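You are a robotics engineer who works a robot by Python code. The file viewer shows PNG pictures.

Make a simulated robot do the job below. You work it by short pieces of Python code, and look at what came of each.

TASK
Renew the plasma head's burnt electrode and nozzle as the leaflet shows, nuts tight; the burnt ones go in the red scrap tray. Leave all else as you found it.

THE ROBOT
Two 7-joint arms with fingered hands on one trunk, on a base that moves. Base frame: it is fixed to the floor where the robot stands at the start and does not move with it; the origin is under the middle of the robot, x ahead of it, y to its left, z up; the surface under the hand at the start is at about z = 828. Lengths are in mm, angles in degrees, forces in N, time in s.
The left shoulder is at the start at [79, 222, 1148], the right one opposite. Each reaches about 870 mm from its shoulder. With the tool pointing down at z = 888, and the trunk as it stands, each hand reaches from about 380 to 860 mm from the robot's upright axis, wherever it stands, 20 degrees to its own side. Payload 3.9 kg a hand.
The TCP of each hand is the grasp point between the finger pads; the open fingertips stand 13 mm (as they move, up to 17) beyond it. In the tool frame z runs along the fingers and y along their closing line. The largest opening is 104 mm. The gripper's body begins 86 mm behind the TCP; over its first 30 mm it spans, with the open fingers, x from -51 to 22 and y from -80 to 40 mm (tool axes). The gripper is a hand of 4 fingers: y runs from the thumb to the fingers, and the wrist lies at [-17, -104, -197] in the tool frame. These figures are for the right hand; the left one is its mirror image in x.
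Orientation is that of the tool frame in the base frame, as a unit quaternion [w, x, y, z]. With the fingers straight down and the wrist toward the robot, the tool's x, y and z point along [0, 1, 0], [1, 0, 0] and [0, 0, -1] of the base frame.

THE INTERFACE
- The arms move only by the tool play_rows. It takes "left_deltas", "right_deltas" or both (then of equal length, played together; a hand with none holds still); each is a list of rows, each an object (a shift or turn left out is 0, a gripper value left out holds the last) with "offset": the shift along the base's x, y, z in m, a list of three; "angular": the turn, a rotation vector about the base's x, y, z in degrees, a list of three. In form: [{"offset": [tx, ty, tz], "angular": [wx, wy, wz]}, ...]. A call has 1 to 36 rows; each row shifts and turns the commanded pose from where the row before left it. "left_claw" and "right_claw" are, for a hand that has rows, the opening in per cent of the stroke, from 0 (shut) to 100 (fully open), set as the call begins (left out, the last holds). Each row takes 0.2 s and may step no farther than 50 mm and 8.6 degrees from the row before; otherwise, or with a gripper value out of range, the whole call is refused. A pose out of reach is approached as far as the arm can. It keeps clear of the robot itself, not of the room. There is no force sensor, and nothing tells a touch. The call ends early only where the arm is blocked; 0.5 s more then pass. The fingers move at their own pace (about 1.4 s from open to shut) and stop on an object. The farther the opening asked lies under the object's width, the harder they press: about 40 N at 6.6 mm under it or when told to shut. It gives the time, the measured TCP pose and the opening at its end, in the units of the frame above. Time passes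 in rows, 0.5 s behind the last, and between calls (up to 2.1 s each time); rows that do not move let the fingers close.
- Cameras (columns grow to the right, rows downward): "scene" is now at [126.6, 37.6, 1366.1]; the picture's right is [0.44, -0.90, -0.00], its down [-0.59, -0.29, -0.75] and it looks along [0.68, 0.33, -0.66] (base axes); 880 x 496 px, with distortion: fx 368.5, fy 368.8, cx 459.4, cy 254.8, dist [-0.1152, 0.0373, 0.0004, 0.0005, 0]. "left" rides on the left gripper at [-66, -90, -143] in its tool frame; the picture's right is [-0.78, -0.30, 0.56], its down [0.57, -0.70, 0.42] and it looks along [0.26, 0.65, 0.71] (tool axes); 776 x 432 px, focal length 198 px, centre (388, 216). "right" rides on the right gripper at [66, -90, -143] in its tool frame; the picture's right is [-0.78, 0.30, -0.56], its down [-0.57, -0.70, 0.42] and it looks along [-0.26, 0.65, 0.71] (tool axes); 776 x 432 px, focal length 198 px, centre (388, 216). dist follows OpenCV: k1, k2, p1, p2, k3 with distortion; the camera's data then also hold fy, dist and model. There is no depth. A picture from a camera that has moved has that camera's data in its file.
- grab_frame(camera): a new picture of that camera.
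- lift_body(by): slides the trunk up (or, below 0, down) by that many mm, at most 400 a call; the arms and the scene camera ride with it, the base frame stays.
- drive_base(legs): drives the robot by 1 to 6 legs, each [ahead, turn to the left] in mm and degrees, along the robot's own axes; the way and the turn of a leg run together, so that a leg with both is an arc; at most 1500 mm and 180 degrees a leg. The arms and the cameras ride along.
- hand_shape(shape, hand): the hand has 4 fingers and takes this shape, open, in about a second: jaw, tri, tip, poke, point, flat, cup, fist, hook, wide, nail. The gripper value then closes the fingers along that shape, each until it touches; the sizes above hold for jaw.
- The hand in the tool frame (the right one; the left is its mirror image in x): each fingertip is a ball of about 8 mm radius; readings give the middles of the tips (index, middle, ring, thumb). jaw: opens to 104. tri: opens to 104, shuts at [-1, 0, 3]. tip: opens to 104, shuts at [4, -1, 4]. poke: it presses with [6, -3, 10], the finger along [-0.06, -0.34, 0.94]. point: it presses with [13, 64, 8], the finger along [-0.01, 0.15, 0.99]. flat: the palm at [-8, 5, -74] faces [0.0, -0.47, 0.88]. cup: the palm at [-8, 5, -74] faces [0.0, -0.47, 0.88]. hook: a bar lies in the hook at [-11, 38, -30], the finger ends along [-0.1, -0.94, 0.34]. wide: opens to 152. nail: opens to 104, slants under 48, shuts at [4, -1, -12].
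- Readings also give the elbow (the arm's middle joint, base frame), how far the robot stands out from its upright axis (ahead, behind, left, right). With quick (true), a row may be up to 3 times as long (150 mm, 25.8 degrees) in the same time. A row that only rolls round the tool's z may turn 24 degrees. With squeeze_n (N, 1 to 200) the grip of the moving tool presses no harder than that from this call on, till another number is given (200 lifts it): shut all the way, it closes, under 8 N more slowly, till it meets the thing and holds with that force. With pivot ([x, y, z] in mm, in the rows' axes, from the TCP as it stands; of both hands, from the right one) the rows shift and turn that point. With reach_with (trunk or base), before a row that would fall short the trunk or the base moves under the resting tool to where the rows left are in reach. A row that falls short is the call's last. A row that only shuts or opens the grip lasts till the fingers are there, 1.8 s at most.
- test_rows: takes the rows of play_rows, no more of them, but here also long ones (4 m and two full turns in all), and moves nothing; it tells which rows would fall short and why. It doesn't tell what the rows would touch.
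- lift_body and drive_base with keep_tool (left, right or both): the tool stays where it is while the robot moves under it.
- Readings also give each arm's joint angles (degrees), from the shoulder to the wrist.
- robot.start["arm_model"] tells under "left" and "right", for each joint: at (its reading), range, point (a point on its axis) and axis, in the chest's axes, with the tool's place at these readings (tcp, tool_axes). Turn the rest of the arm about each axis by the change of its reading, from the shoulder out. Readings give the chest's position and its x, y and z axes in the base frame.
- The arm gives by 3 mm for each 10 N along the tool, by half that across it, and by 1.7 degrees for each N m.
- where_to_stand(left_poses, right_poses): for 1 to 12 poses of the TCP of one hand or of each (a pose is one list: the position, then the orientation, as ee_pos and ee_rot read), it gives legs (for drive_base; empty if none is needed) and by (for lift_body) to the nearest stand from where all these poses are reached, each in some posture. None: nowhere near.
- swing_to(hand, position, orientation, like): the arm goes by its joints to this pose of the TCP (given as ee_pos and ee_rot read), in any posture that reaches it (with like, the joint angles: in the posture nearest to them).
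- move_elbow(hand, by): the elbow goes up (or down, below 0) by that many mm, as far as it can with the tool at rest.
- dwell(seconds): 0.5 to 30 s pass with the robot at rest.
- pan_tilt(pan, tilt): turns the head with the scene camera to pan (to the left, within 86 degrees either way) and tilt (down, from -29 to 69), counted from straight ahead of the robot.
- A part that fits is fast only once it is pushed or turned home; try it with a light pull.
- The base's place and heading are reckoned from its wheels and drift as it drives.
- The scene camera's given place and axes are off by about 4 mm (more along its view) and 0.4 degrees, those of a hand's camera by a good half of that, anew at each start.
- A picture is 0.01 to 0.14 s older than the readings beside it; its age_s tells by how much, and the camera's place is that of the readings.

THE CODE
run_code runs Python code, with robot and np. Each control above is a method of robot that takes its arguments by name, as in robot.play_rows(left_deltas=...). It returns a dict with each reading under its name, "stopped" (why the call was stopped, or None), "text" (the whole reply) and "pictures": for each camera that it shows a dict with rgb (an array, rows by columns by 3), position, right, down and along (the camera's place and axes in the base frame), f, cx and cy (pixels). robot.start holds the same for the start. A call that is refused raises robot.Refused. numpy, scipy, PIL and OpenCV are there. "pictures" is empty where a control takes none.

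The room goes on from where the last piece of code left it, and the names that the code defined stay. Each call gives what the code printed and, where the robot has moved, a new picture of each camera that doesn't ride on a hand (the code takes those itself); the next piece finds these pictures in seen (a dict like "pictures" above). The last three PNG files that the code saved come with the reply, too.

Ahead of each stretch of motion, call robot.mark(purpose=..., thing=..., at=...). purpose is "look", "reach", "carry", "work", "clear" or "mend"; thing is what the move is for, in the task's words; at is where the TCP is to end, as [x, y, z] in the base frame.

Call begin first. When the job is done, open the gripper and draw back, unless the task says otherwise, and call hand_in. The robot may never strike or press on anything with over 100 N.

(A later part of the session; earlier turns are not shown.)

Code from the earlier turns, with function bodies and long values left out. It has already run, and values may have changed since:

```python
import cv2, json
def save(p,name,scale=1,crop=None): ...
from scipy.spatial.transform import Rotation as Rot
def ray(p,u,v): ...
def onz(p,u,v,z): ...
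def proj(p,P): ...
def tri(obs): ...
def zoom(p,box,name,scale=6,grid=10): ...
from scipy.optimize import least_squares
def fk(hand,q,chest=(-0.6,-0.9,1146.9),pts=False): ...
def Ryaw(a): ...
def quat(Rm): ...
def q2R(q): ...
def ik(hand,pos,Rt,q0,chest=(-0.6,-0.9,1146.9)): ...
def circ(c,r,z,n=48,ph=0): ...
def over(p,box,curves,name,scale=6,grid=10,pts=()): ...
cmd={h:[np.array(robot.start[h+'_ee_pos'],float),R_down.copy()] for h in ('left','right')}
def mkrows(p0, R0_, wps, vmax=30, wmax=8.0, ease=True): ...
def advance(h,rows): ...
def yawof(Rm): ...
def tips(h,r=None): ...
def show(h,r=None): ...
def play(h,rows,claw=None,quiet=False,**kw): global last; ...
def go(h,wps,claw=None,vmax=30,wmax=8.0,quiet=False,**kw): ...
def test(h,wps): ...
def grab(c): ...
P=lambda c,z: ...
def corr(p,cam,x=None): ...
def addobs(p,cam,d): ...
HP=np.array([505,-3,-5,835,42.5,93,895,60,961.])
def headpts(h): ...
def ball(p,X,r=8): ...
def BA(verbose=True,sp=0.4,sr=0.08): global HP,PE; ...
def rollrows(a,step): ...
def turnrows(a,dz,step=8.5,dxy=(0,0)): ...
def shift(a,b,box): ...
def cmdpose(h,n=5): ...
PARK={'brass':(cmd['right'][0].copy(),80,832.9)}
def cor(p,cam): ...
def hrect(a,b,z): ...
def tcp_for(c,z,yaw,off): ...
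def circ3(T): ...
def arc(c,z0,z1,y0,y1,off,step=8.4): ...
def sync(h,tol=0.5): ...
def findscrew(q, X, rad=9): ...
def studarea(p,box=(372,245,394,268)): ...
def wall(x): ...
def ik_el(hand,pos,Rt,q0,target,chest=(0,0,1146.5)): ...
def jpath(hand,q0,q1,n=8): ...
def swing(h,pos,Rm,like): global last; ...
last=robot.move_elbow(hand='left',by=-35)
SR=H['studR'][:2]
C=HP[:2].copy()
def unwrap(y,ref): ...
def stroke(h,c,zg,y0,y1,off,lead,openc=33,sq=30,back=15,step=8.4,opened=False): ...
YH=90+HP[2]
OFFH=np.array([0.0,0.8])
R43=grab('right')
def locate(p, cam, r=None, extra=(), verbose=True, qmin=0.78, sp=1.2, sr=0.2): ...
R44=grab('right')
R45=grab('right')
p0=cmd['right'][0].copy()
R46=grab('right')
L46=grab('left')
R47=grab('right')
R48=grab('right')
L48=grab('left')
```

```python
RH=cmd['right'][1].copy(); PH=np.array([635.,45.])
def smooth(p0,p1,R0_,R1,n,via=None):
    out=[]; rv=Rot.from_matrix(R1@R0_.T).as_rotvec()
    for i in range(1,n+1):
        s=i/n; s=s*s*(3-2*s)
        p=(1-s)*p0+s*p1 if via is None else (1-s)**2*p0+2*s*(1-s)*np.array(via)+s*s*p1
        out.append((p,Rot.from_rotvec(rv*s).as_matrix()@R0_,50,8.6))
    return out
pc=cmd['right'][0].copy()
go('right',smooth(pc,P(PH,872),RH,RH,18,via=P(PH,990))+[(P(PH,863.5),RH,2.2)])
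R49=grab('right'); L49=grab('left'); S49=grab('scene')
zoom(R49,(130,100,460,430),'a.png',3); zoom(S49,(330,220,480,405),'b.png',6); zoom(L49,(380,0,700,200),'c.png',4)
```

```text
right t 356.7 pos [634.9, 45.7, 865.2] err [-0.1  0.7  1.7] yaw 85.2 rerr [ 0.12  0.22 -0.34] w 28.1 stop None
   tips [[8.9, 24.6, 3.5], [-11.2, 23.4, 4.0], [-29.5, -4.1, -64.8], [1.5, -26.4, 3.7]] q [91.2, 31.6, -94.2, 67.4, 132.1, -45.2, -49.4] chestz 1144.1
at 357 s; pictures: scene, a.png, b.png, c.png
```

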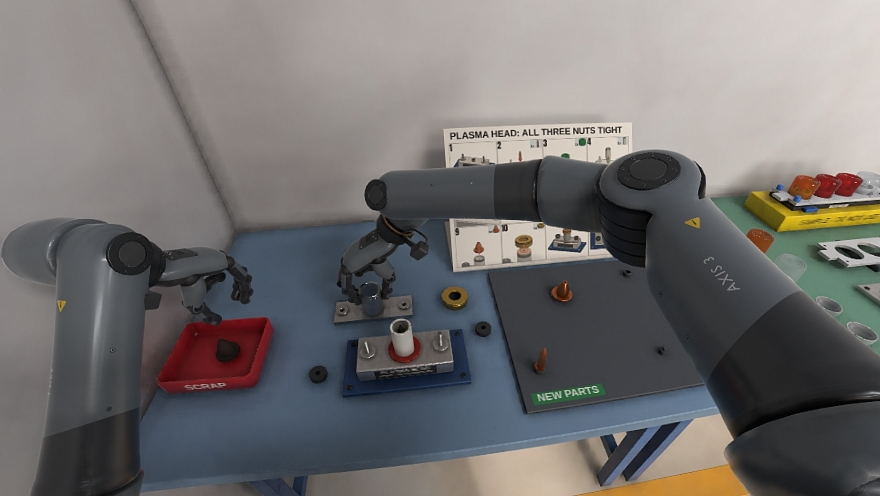

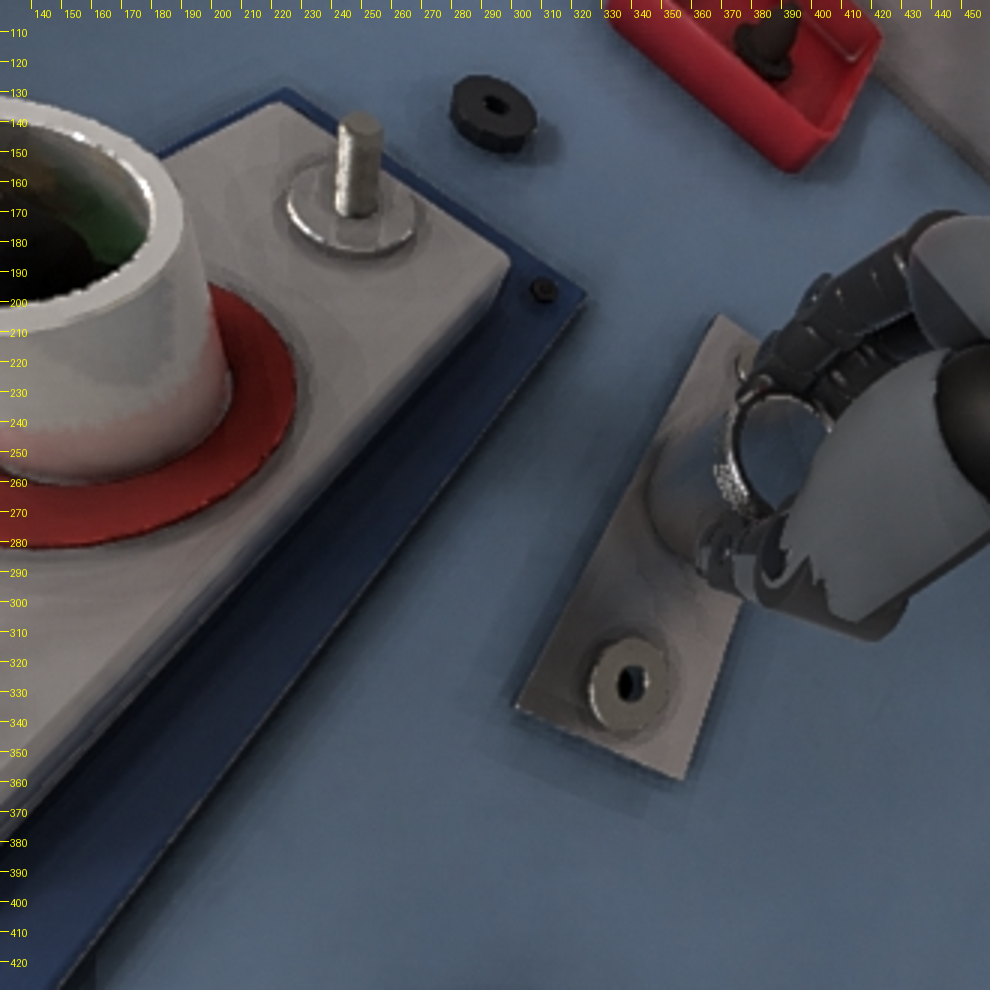

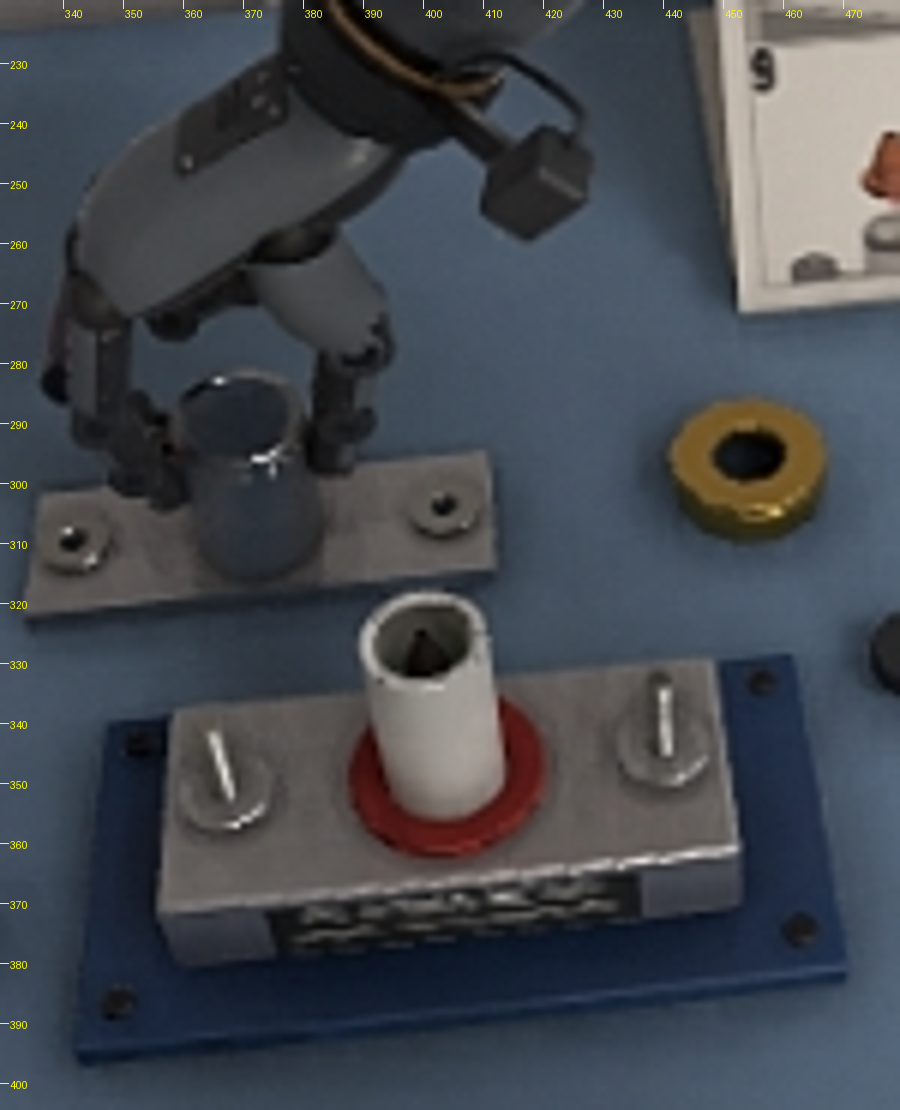

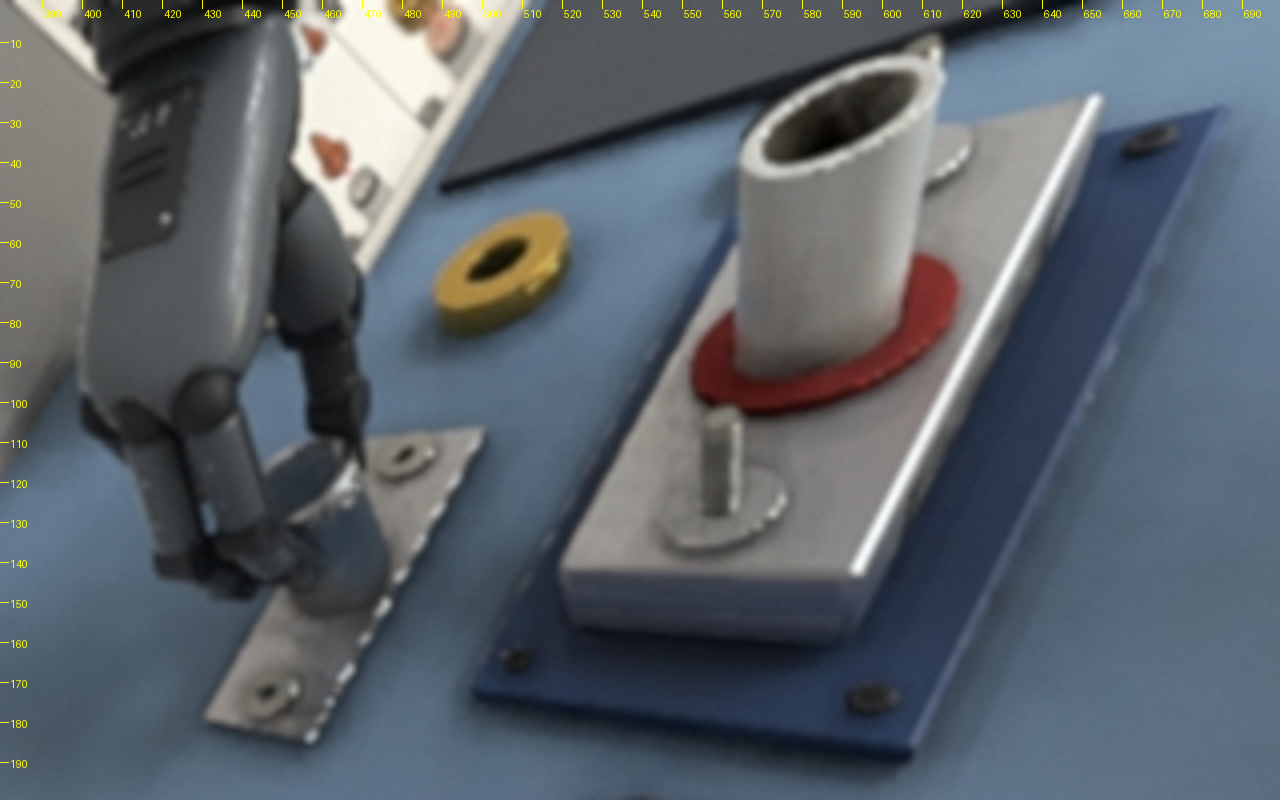

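```python
qR=np.array(last['right_joint angles'])
for pos,yw in (((410,-40,840),85),((410,-40,950),85),((442,-221,890),85),((442,-221,950),85),((442,-221,950),110),((590,-65,870),85),((595,-327,850),85)):
    q,e=ik('right',np.array(pos,float),Ryaw(yw),qR); print(pos,yw,q.round(0),round(e,1))
PARK['housing']=(cmd['right'][0].copy(),RH.copy(),865.2)
robot.mark(purpose="clear",thing="housing",at=[635,45,910])
play('right',[{'offset':[0,0,0.002]}],quiet=True)
play('right',[{},{},{},{'offset':[0,0,0.012]},{'offset':[0,0,0.025]}],claw=50,quiet=True)
R50=grab('right')
robot.mark(purpose="reach",thing="white sleeve",at=[503,-5,909])
OFFS=np.array([0.2,1.2])
pc=cmd['right'][0].copy()
go('right',smooth(pc,tcp_for(C,948,YH,OFFS),RH,RH,8,via=(610,35,965)),claw=42)
print(sync('right'))
R51=grab('right'); q51=locate(R51,'right'); L51=grab('left'); S51=grab('scene')
zoom(R50,(130,100,460,430),'a.png',3); zoom(R51,(230,170,460,400),'b.png',5)
```

```text
(410, -40, 840) 85 [  91.   68. -111.  134.   82.  -21.   -5.] 0.0
(410, -40, 950) 85 [ 112.   76. -109.  138.  114.  -29.  -18.] 0.0
(442, -221, 890) 85 [  91.   95. -102.  126.  130.  -43.  -60.] 0.0
(442, -221, 950) 85 [ 94. 100. -96. 127. 133. -51. -57.] 0.0
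(442, -221, 950) 110 [ 96.  91. -97. 117. 141. -66. -81.] 0.0
(590, -65, 870) 85 [ 91.  54. -98.  90. 133. -41. -52.] 0.0
(595, -327, 850) 85 [ 79.  71. -94.  72. 144. -63. -87.] 0.0
right t 361.6 pos [504.2, -7.0, 948.2] err [ 0.89 -1.18  0.2 ] yaw 85.1 rerr [ 0.12  0.22 -0.45] w 42.6 stop None
   tips [[9.1, 29.6, 4.6], [-11.1, 28.5, 3.3], [-29.8, -7.1, -54.6], [0.1, -29.4, 3.2]] q [109.7, 59.8, -105.5, 113.6, 130.6, -32.9, -33.0] chestz 1144.6
[-0.13 -0.08  0.13]
right ['scrFR', 'scrBR'] corr [ 0.38 -1.33 -0.11 -0.07 -0.02  0.03] sd [0.46 0.4  0.85] res 0.04 tcp [504.58  -8.33 948.09] yaw 85.10
at 362 s; pictures: scene, a.png, b.png
```

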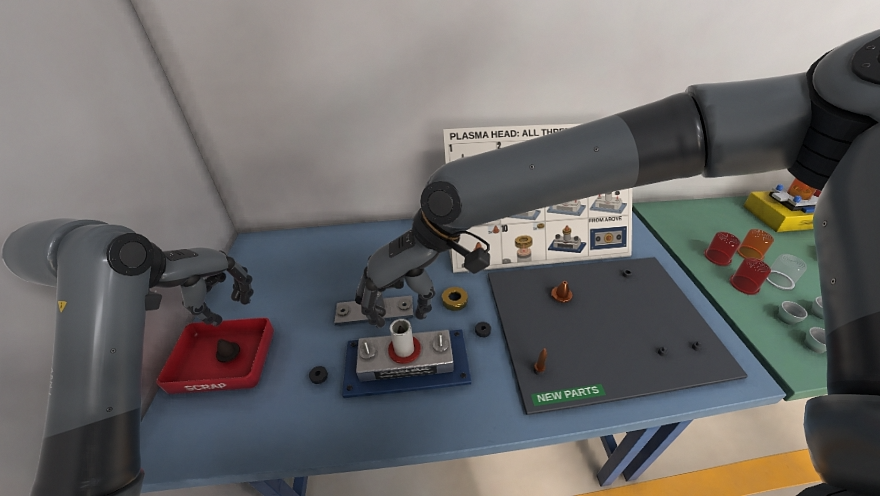

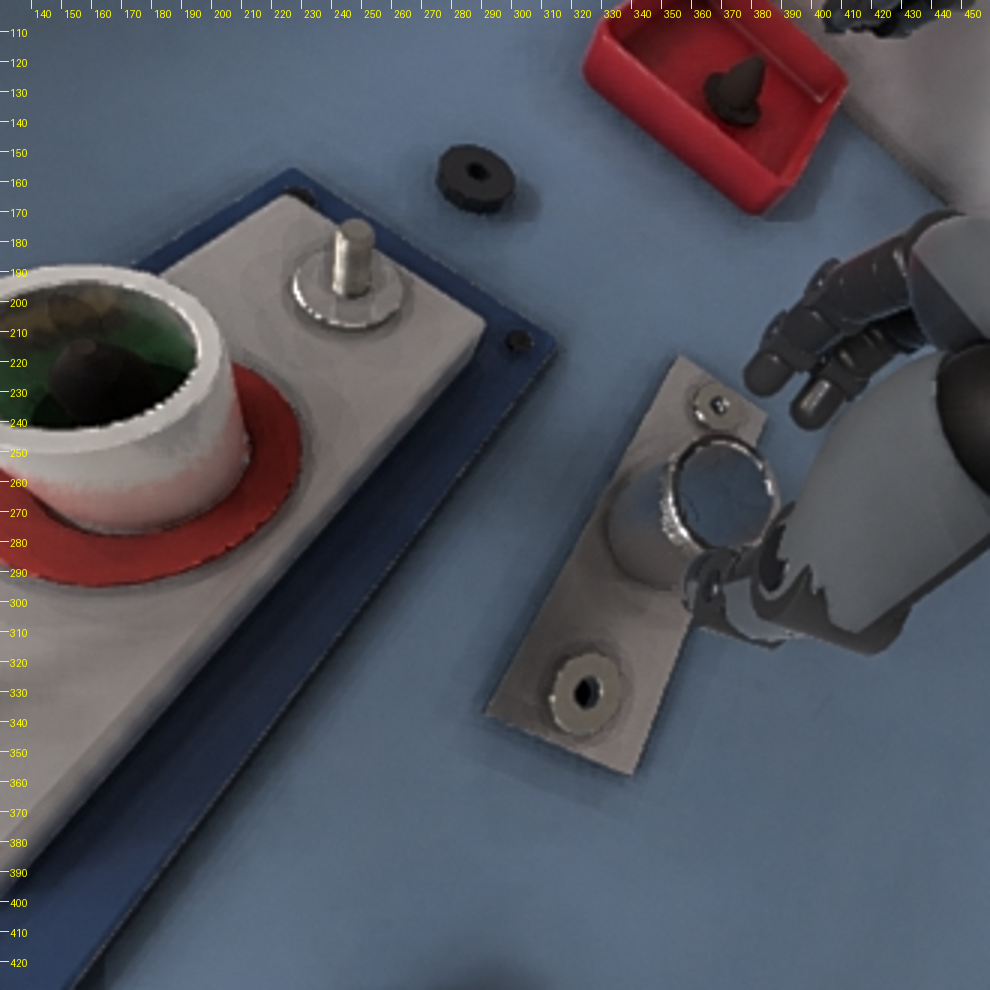

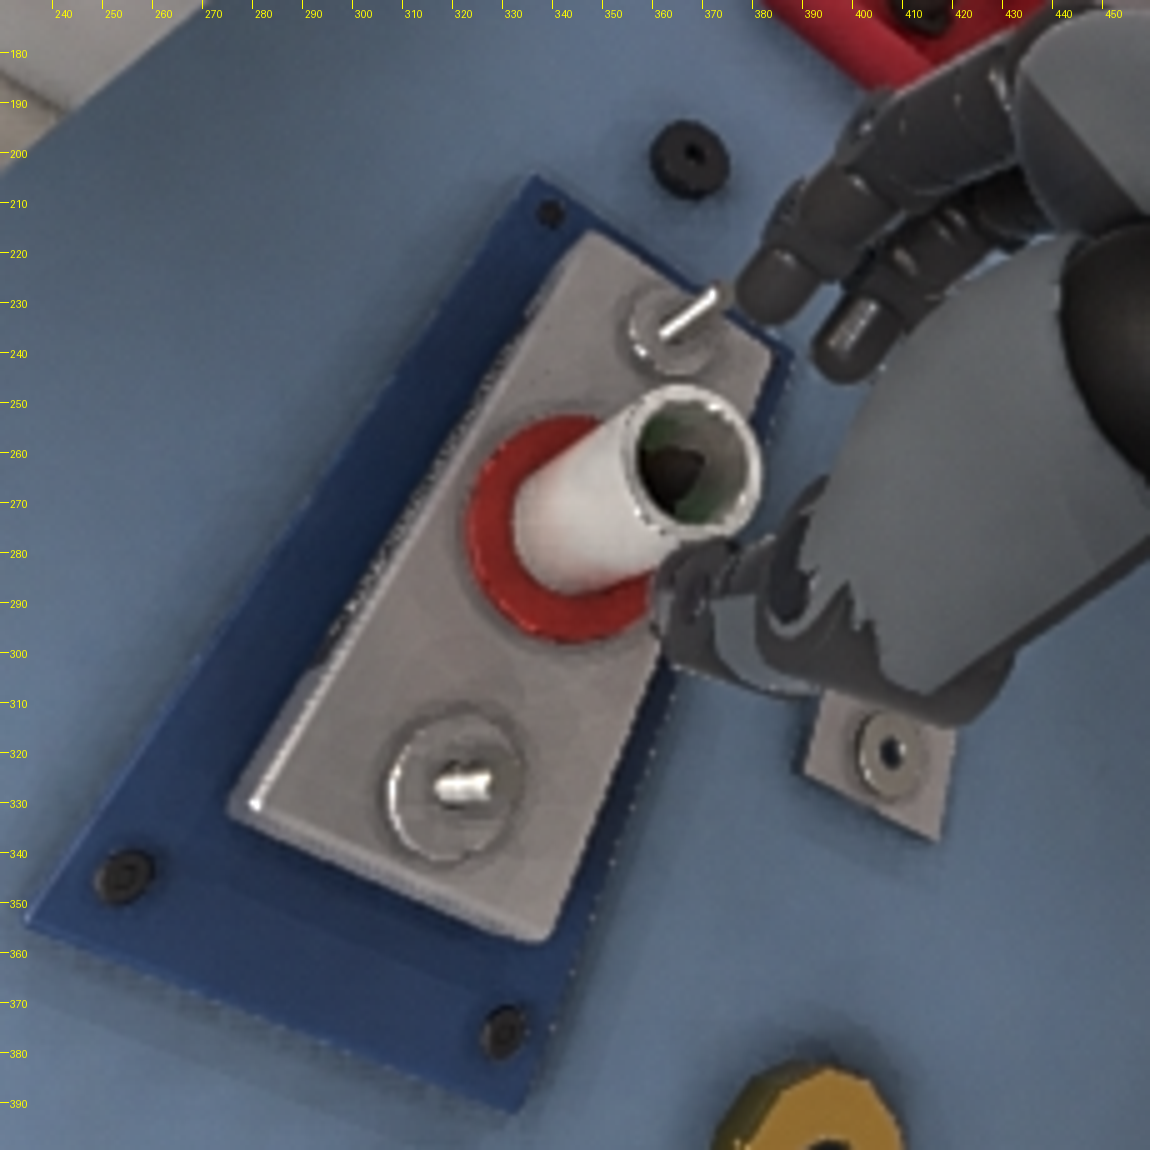

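```python
def findscrew(q,X,rad=8.0,dbg=False):
    g=np.arange(-rad-2,rad+2.01,0.25); gx,gy=np.meshgrid(g,g); rr=np.hypot(gx,gy)
    c=np.array(X[:2],float)
    for it in range(5):
        uv=proj(q,np.stack([c[0]+gx.ravel(),c[1]+gy.ravel(),np.full(gx.size,X[2])],1)).astype(np.float32)
        if uv[:,0].min()<0 or uv[:,1].min()<0 or uv[:,0].max()>q['rgb'].shape[1]-1 or uv[:,1].max()>q['rgb'].shape[0]-1: return None
        im=cv2.remap(q['rgb'],uv[:,0].reshape(gx.shape),uv[:,1].reshape(gx.shape),cv2.INTER_LINEAR).astype(float)
        b=(im[...,2]-im[...,0])/(im.sum(2)+15)
        ring=(rr>rad-1.2)&(rr<rad); bg=np.median(b[ring]); fg=np.median(b[rr<3])
        if bg-fg<0.08: return None
        w=np.clip((bg-b)/(bg-fg)*2-0.5,0,1)*(rr<(rad-0.5 if it<2 else rad-1.3))
        c=c+[(w*gx).sum()/w.sum(),(w*gy).sum()/w.sum()]
    return c,w.sum()/16,np.percentile(b[ring],10)/bg
H=headpts(HP)
for n,p in dict(R43=R43,R44=R44,R45=R45,R46=R46,R47=R47,R48=R48,R51=R51).items():
    q=corr(p,'right'); s=n
    for k in ('scrFL','scrBL','scrFR','scrBR'):
        o=findscrew(q,H[k])
        if o: s+=' %s %s a%.0f q%.2f'%(k,o[0]-H[k][:2],o[1],o[2])
    print(s)
q51=locate(R51,'right',qmin=0.65)
cv=[circ(C,15,919),circ(C,12,919),circ(C,15,865),circ(C,25,865),circ(C,25,861),circ(SR,3,892.8),circ(SR,14,865),hrect(31,77,861)]
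over(q51,(260,200,400,370),cv,'a.png',7)
over(locate(L49,'left',qmin=0.65),(500,0,700,170),cv,'b.png',6)
```

```text
R43 scrFL [-0.71  1.93] a61 q0.87 scrFR [-0.54  0.69] a65 q0.89 scrBR [-0.48  0.66] a63 q0.90
R44 scrFL [0.41 2.17] a63 q0.88 scrFR [0.81 0.59] a71 q0.91 scrBR [1.37 0.32] a71 q0.89
R45 scrFL [1.94 0.12] a58 q0.82 scrFR [1.65 0.56] a64 q0.92 scrBR [1.14 0.31] a66 q0.88
R46 scrFL [-0.44  0.98] a58 q0.88 scrFR [-0.19  0.88] a66 q0.92 scrBR [-0.22  0.69] a63 q0.89
R47 scrFL [ 0.76 -0.05] a55 q0.87 scrFR [ 0.88 -0.94] a66 q0.89 scrBR [ 1.37 -0.85] a66 q0.90
R48 scrFL [0.   1.45] a60 q0.87 scrFR [0.6  1.18] a58 q0.89 scrBR [0.43 0.91] a63 q0.87
R51 scrFL [-0.07  1.84] a50 q0.89 scrFR [-0.51  1.5 ] a61 q0.90 scrBR [-0.46  1.47] a66 q0.89
right ['scrFL', 'scrFR', 'scrBR'] corr [ 0.32 -1.26 -0.21 -0.1  -0.02  0.07] sd [0.42 0.38 0.53] res 0.09 tcp [504.52  -8.26 947.99] yaw 85.14
left ['scrFL', 'scrBL', 'scrFR'] corr [-1.22 -0.92 -1.68  0.02  0.11  0.16] sd [0.48 0.44 0.82] res 0.39 tcp [574.88 263.38 940.92] yaw -34.68
at 362 s; pictures: a.png, b.png
```

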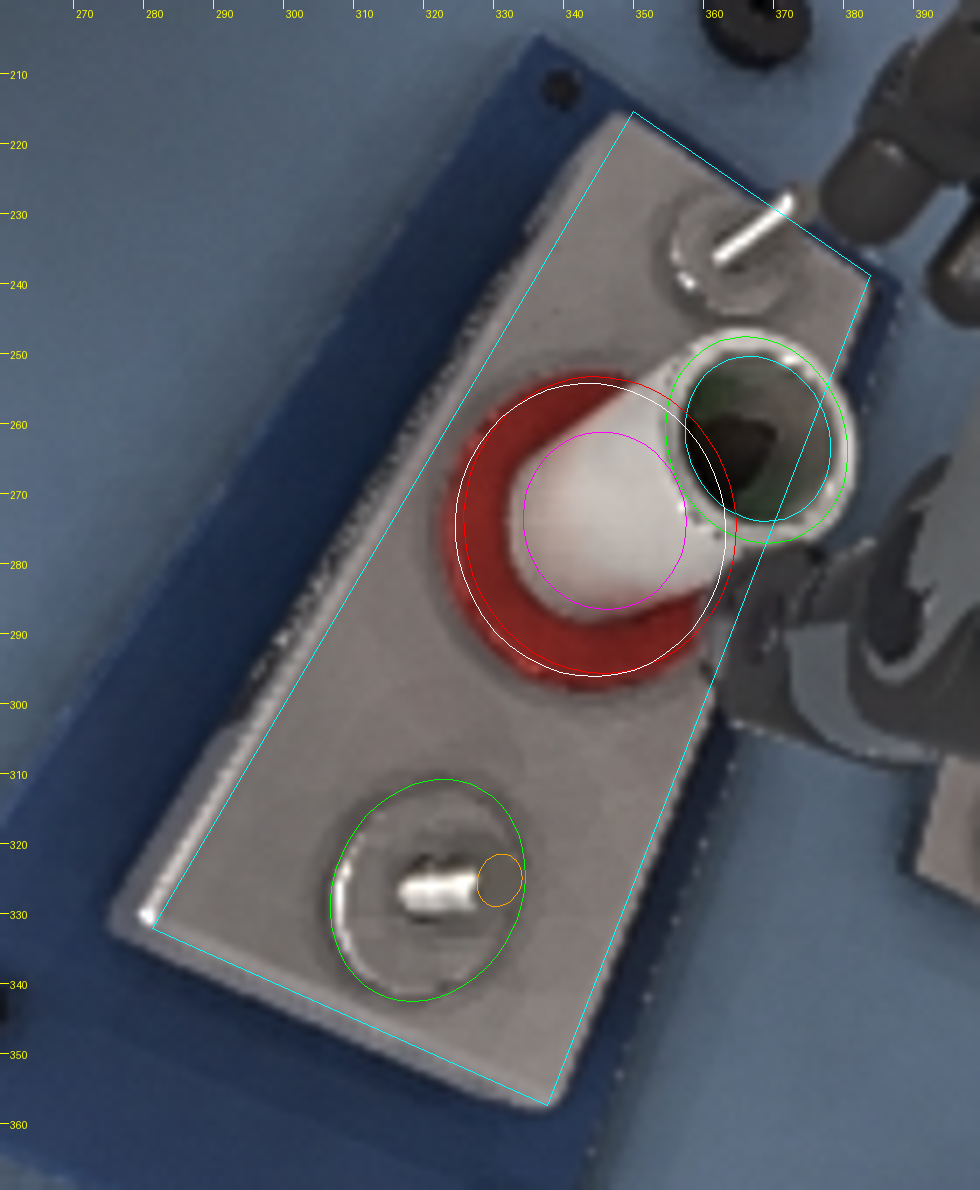

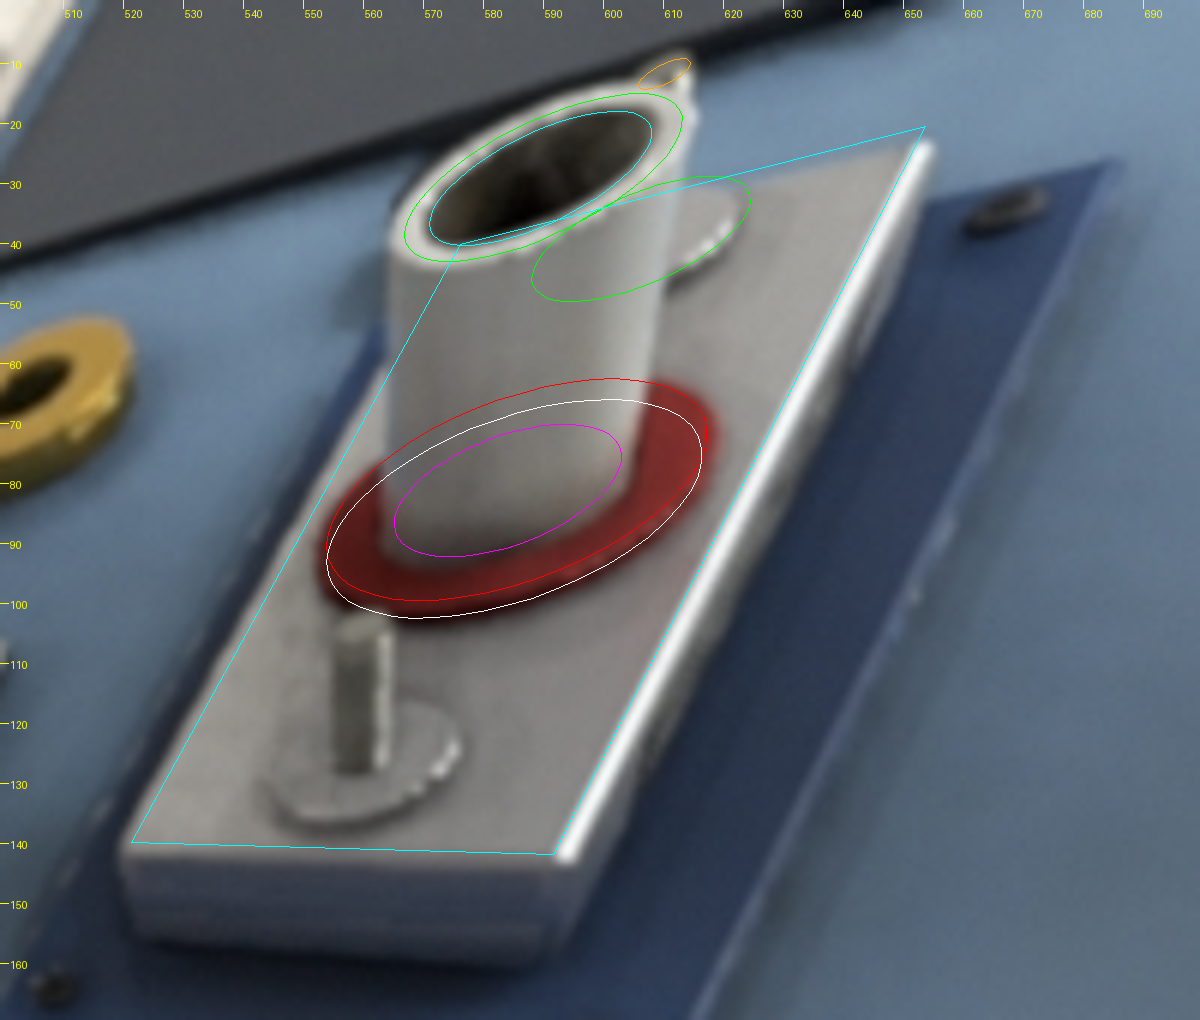

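```python
_loc=locate
def locate(p,cam,r=None,extra=(),verbose=True,qmin=0.75,sp=1.2,sr=0.2): return _loc(p,cam,r,extra,verbose,qmin,sp,sr)
go('right',[(tcp_for(C,924,YH,OFFS),RH,12),(tcp_for(C,911,YH,OFFS),RH,5)])
R52=grab('right'); q52=locate(R52,'right'); print(cmd['right'][0])
```

```text
right t 362.8 pos [504.0, -6.2, 911.4] err [ 0.69 -0.38  0.4 ] yaw 85.2 rerr [ 0.13  0.34 -0.34] w 42.6 stop None
   tips [[9.1, 29.6, 4.6], [-11.1, 28.5, 3.3], [-29.8, -7.1, -54.6], [0.1, -29.4, 3.2]] q [106.1, 57.5, -107.2, 113.1, 127.2, -29.2, -33.0] chestz 1144.6
right ['scrFL', 'scrFR', 'scrBR'] corr [-1.43  0.62 -0.68 -0.04  0.01 -0.04] sd [0.32 0.27 0.44] res 0.21 tcp [502.57  -5.58 910.72] yaw 85.14
[503.31  -5.82 911.  ]
at 363 s; pictures: scene
```

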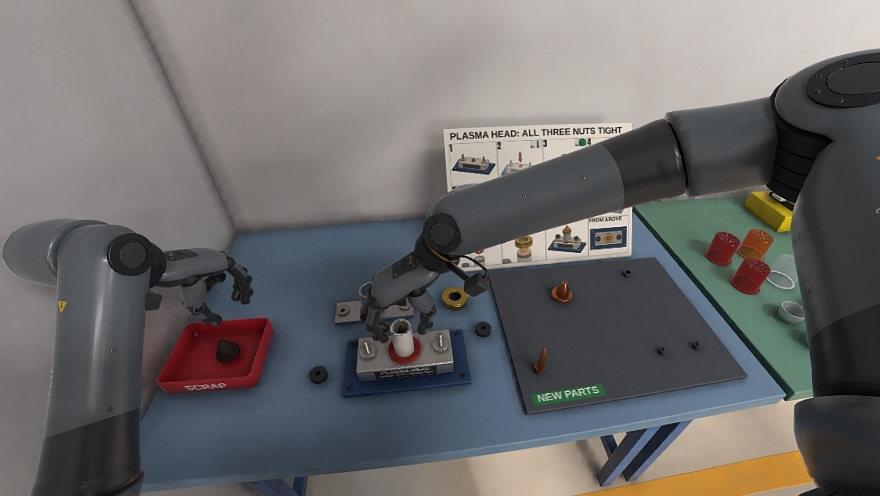

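```python
play('right',[{},{},{},{}],claw=0,squeeze_n=18)
print(circ3(tips('right')),circ3(np.array(last['right_fingertips'])))
R53=grab('right'); q53=locate(R53,'right'); L53=grab('left'); S53=grab('scene'); print(sync('right'))
robot.mark(purpose="carry",thing="white sleeve",at=[590,-62,872])
p0=cmd['right'][0].copy(); SG=p0.copy()
go('right',[(p0+[0,0,12],RH,3)])
R54=grab('right'); q54=locate(R54,'right'); L54=grab('left')
zoom(R53,(300,200,430,330),'a.png',8); zoom(R54,(300,200,430,330),'b.png',8); zoom(L54,(520,0,660,140),'c.png',7)
```

```text
right t 364.7 pos [504.1, -6.1, 911.7] err [ 0.79 -0.28  0.7 ] yaw 85.1 rerr [ 0.13  0.34 -0.45] w 24.2 stop None
   tips [[9.1, 22.2, 3.6], [-9.9, 18.7, 4.3], [-30.1, -5.8, -61.3], [0.3, -20.7, 2.7]] q [106.1, 57.5, -107.2, 113.1, 127.2, -29.1, -33.0] chestz 1144.6
[501.22  -3.98  15.73] [ 3.02  1.86 15.73]
right ['scrFL', 'scrFR', 'scrBR'] corr [-1.43  0.56 -0.28 -0.02  0.03  0.04] sd [0.32 0.27 0.44] res 0.07 tcp [502.67  -5.54 911.42] yaw 85.11
[ 0.16 -0.55  0.45]
right t 366.0 pos [502.7, -5.0, 922.6] err [-0.77  1.37 -0.85] yaw 85.1 rerr [ 0.13  0.34 -0.45] w 24.1 stop None
   tips [[9.1, 22.2, 3.6], [-9.9, 18.7, 4.3], [-29.8, -5.5, -63.3], [0.0, -20.6, 2.5]] q [107.9, 57.9, -107.6, 113.4, 128.9, -29.6, -33.3] chestz 1146.3
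right ['scrFL', 'scrFR', 'scrBR'] corr [ 1.04  0.31 -0.19 -0.08 -0.09 -0.12] sd [0.35 0.3  0.47] res 0.16 tcp [503.74  -4.69 922.41] yaw 84.96
at 366 s; pictures: scene, a.png, b.png, c.png
```

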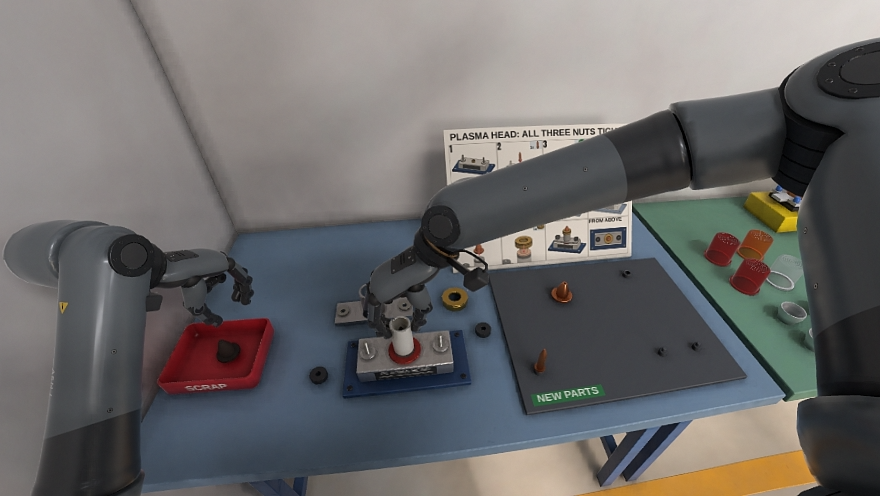

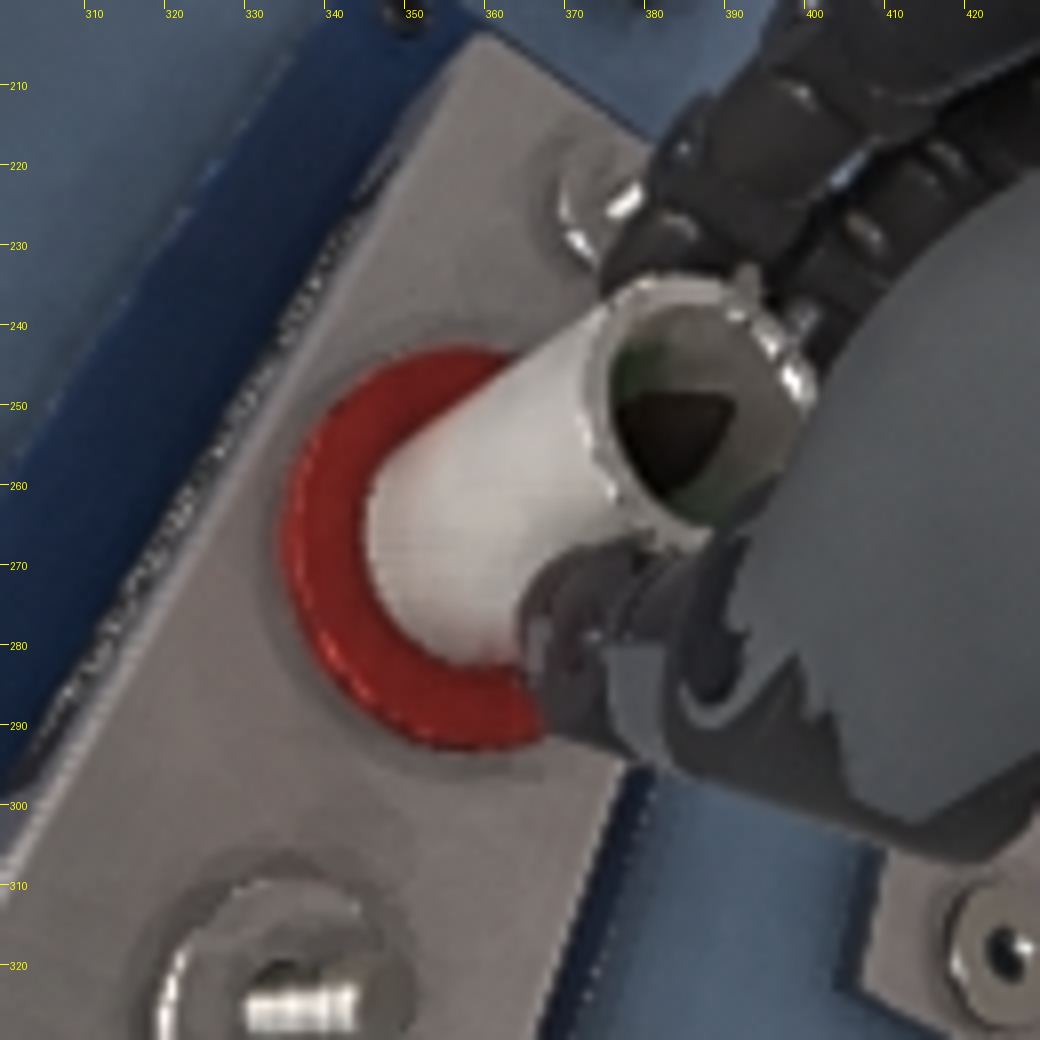

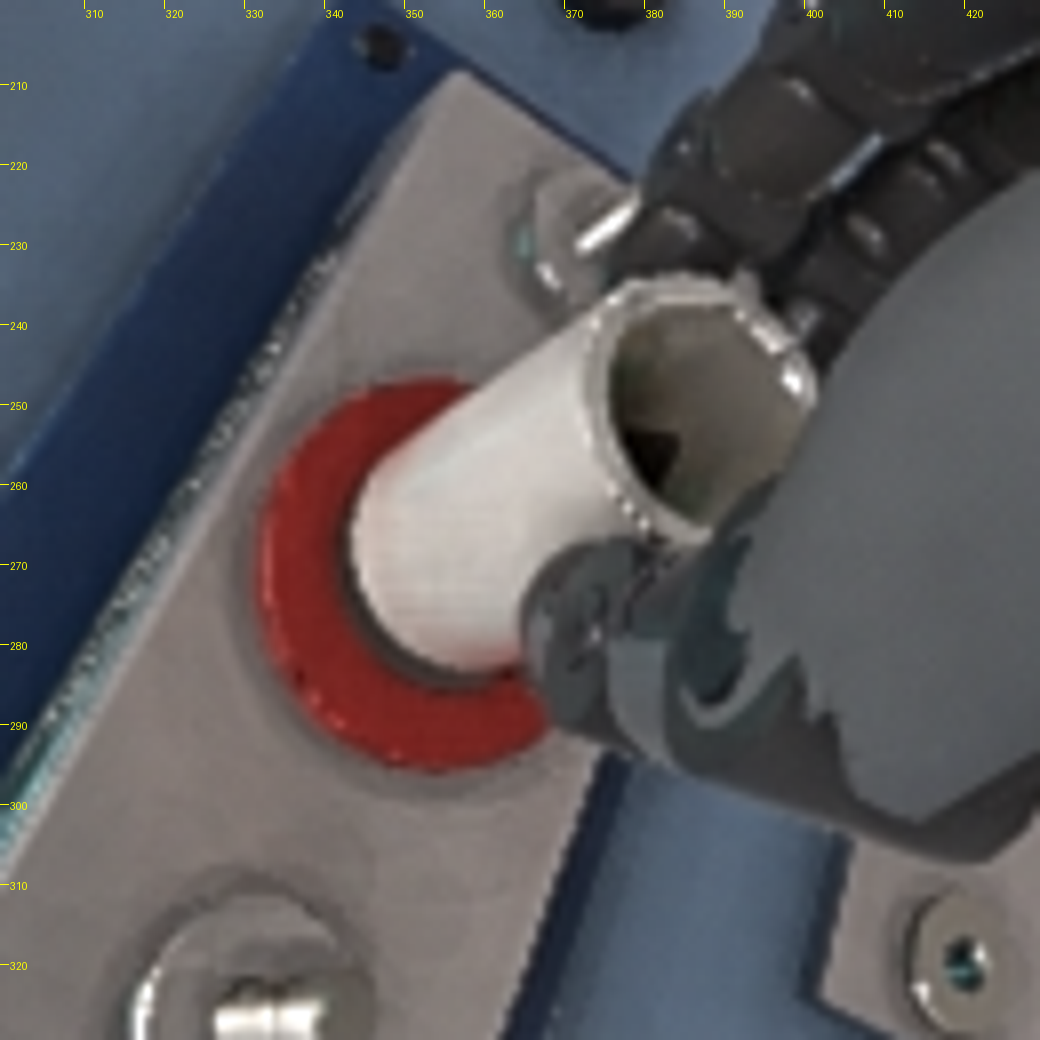

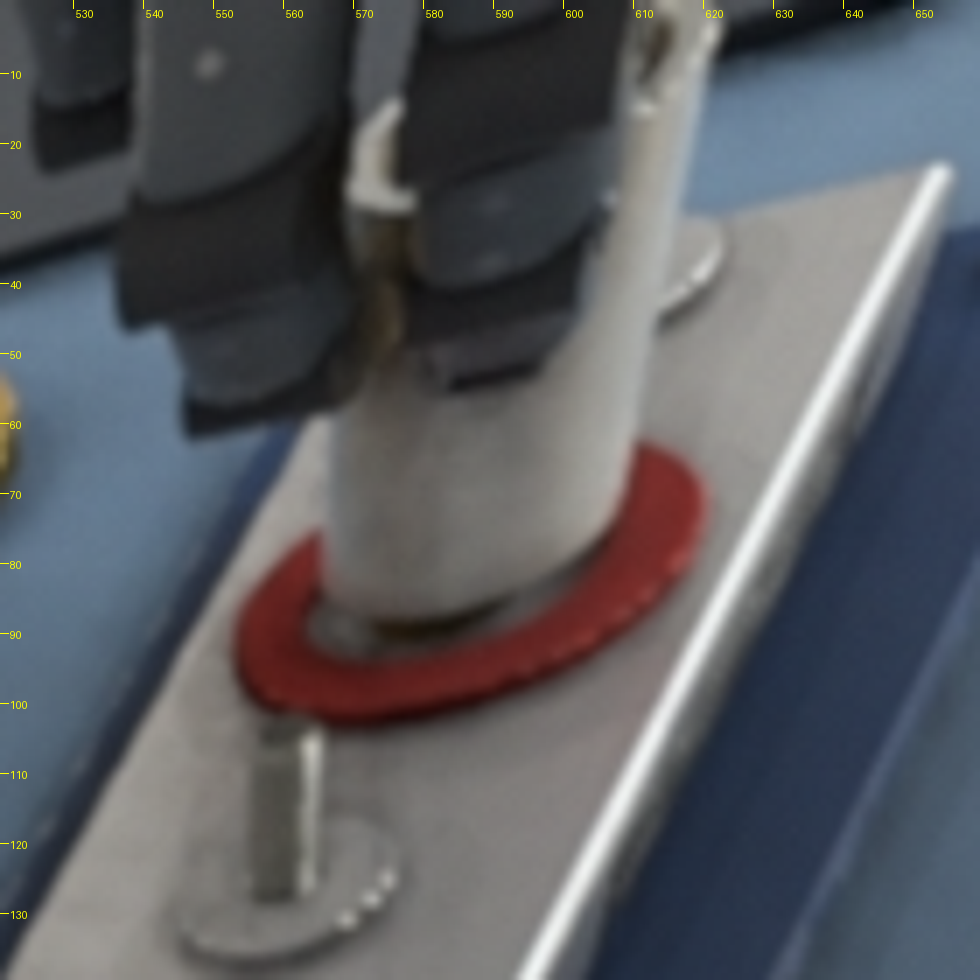

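```python
go('right',[(p0+[-0.3,-0.2,40],RH,6),(p0+[-0.3,-0.2,72],RH,9)])
R55=grab('right'); q55=locate(R55,'right'); L55=grab('left'); S55=grab('scene')
zoom(R55,(280,200,430,350),'a.png',7); zoom(L55,(520,0,660,140),'b.png',7); zoom(S55,(350,270,460,380),'c.png',9)
```

```text
right t 368.3 pos [502.4, -6.6, 983.0] err [-0.77 -0.03 -0.45] yaw 85.1 rerr [ 0.13  0.34 -0.45] w 24.1 stop None
   tips [[9.1, 22.2, 3.6], [-9.9, 18.7, 4.3], [-29.8, -5.5, -63.3], [0.0, -20.6, 2.5]] q [112.6, 61.9, -103.5, 113.8, 133.3, -36.9, -32.7] chestz 1146.0
right ['scrFL', 'scrFR', 'scrBR'] corr [-0.94 -0.45 -0.78 -0.11  0.03  0.04] sd [0.51 0.48 0.61] res 0.13 tcp [501.46  -7.05 982.22] yaw 85.11
at 368 s; pictures: scene, a.png, b.png, c.png
```

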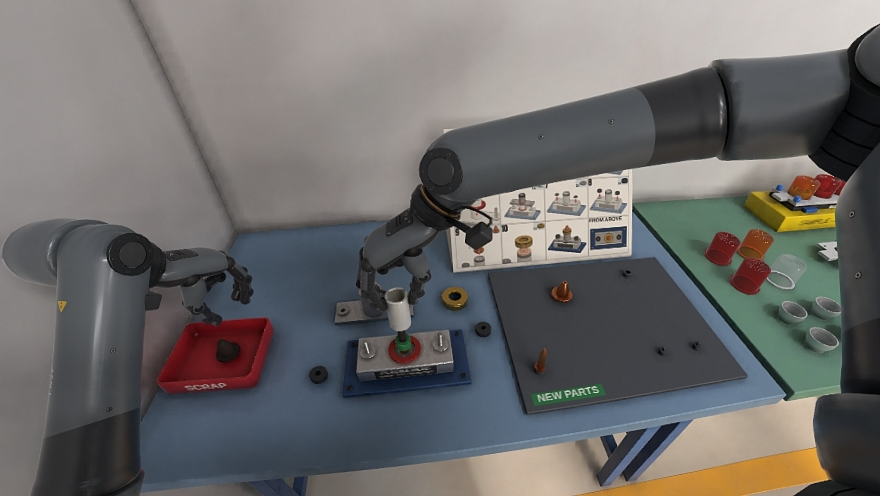

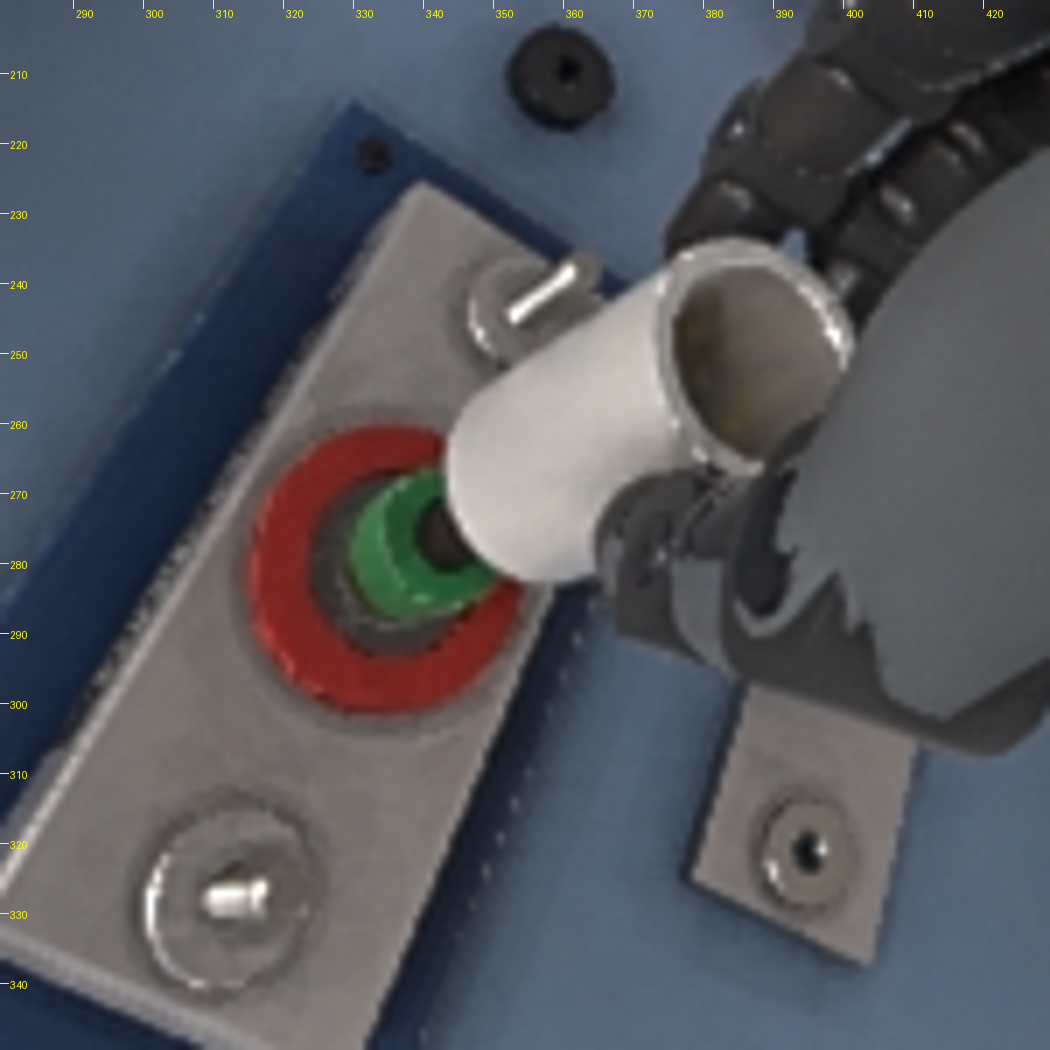

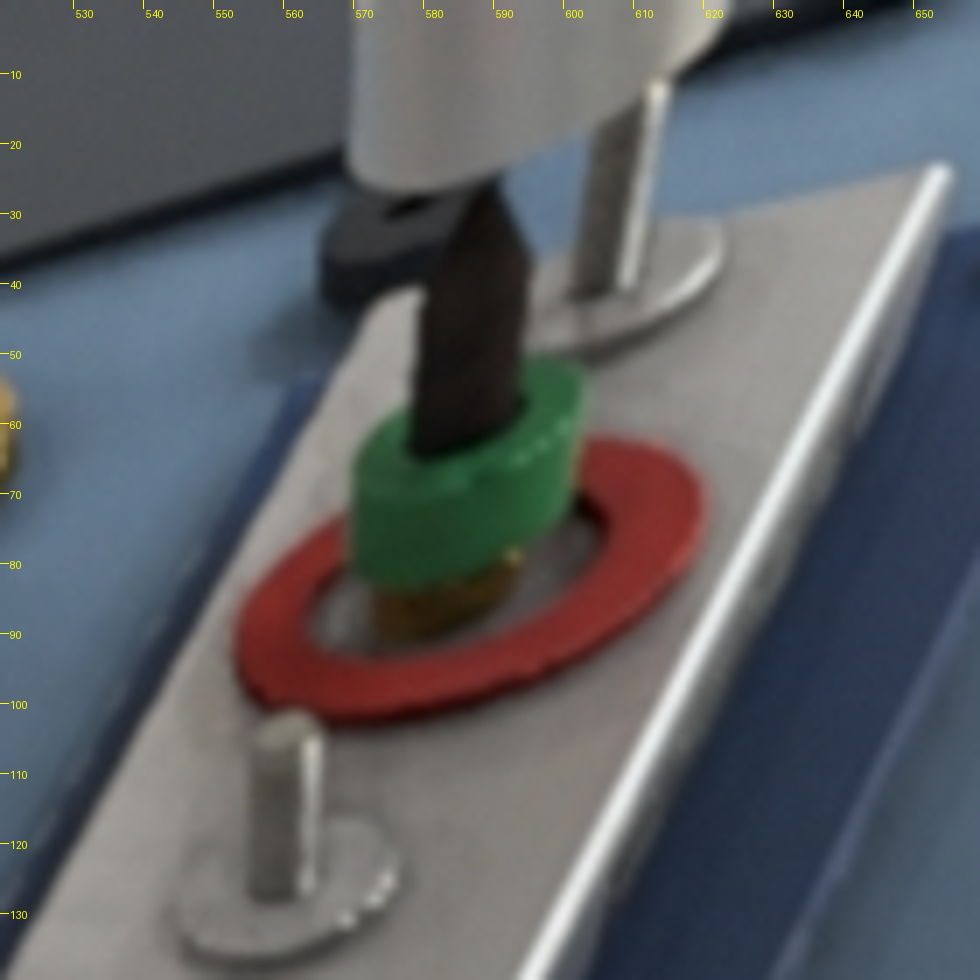

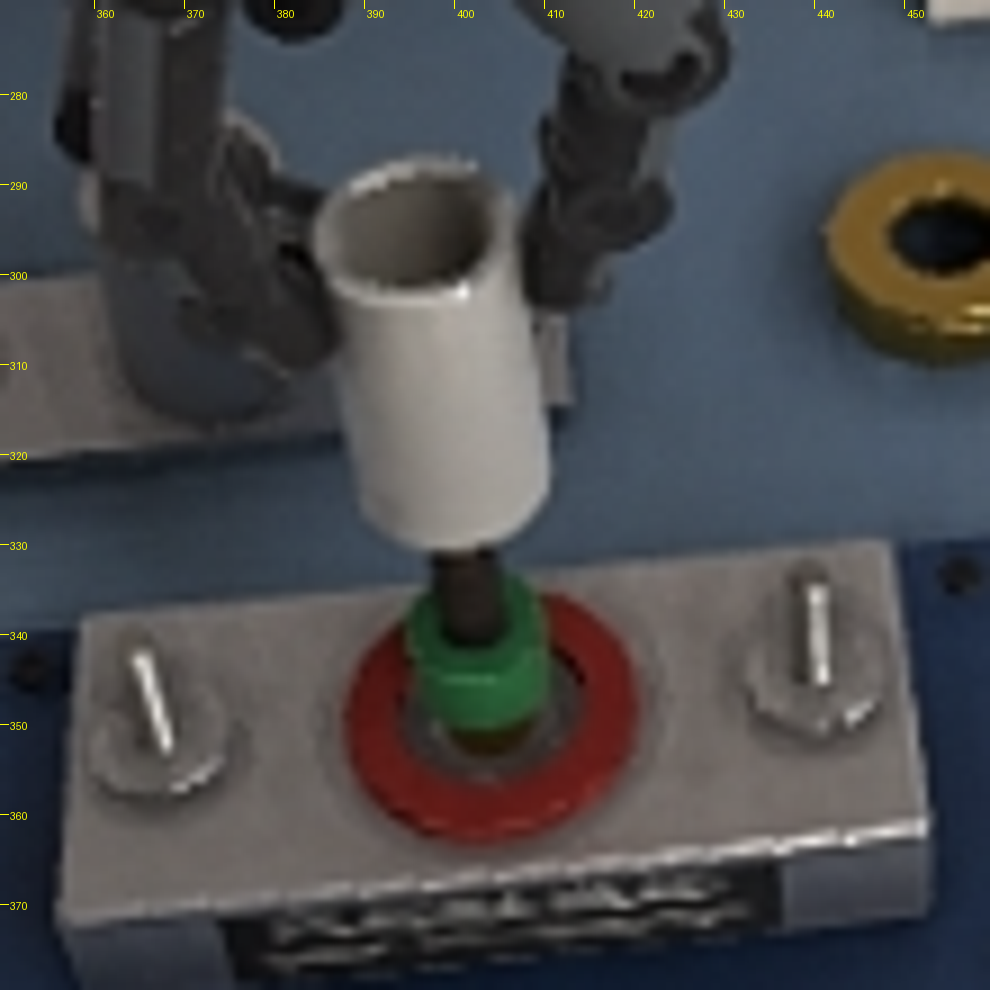

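```python
PS=np.array([592.,-66.])
pc=cmd['right'][0].copy()
go('right',smooth(pc,P(PS,879),RH,RH,11,via=P(PS,990))+[(P(PS,871.8),RH,2.5)])
R56=grab('right'); L56=grab('left'); S56=grab('scene')
zoom(R56,(200,100,460,330),'a.png',4); zoom(L56,(520,0,660,140),'b.png',7); zoom(S56,(350,250,480,380),'c.png',8)
```

```text
right t 371.5 pos [592.6, -64.9, 871.7] err [ 0.6  1.1 -0.1] yaw 85.2 rerr [ 0.13  0.34 -0.34] w 24.1 stop None
   tips [[9.1, 22.2, 3.6], [-9.9, 18.7, 4.3], [-29.8, -5.5, -63.3], [0.0, -20.6, 2.5]] q [92.0, 53.5, -98.8, 89.7, 134.2, -41.6, -53.5] chestz 1147.1
at 372 s; pictures: scene, a.png, b.png, c.png
```

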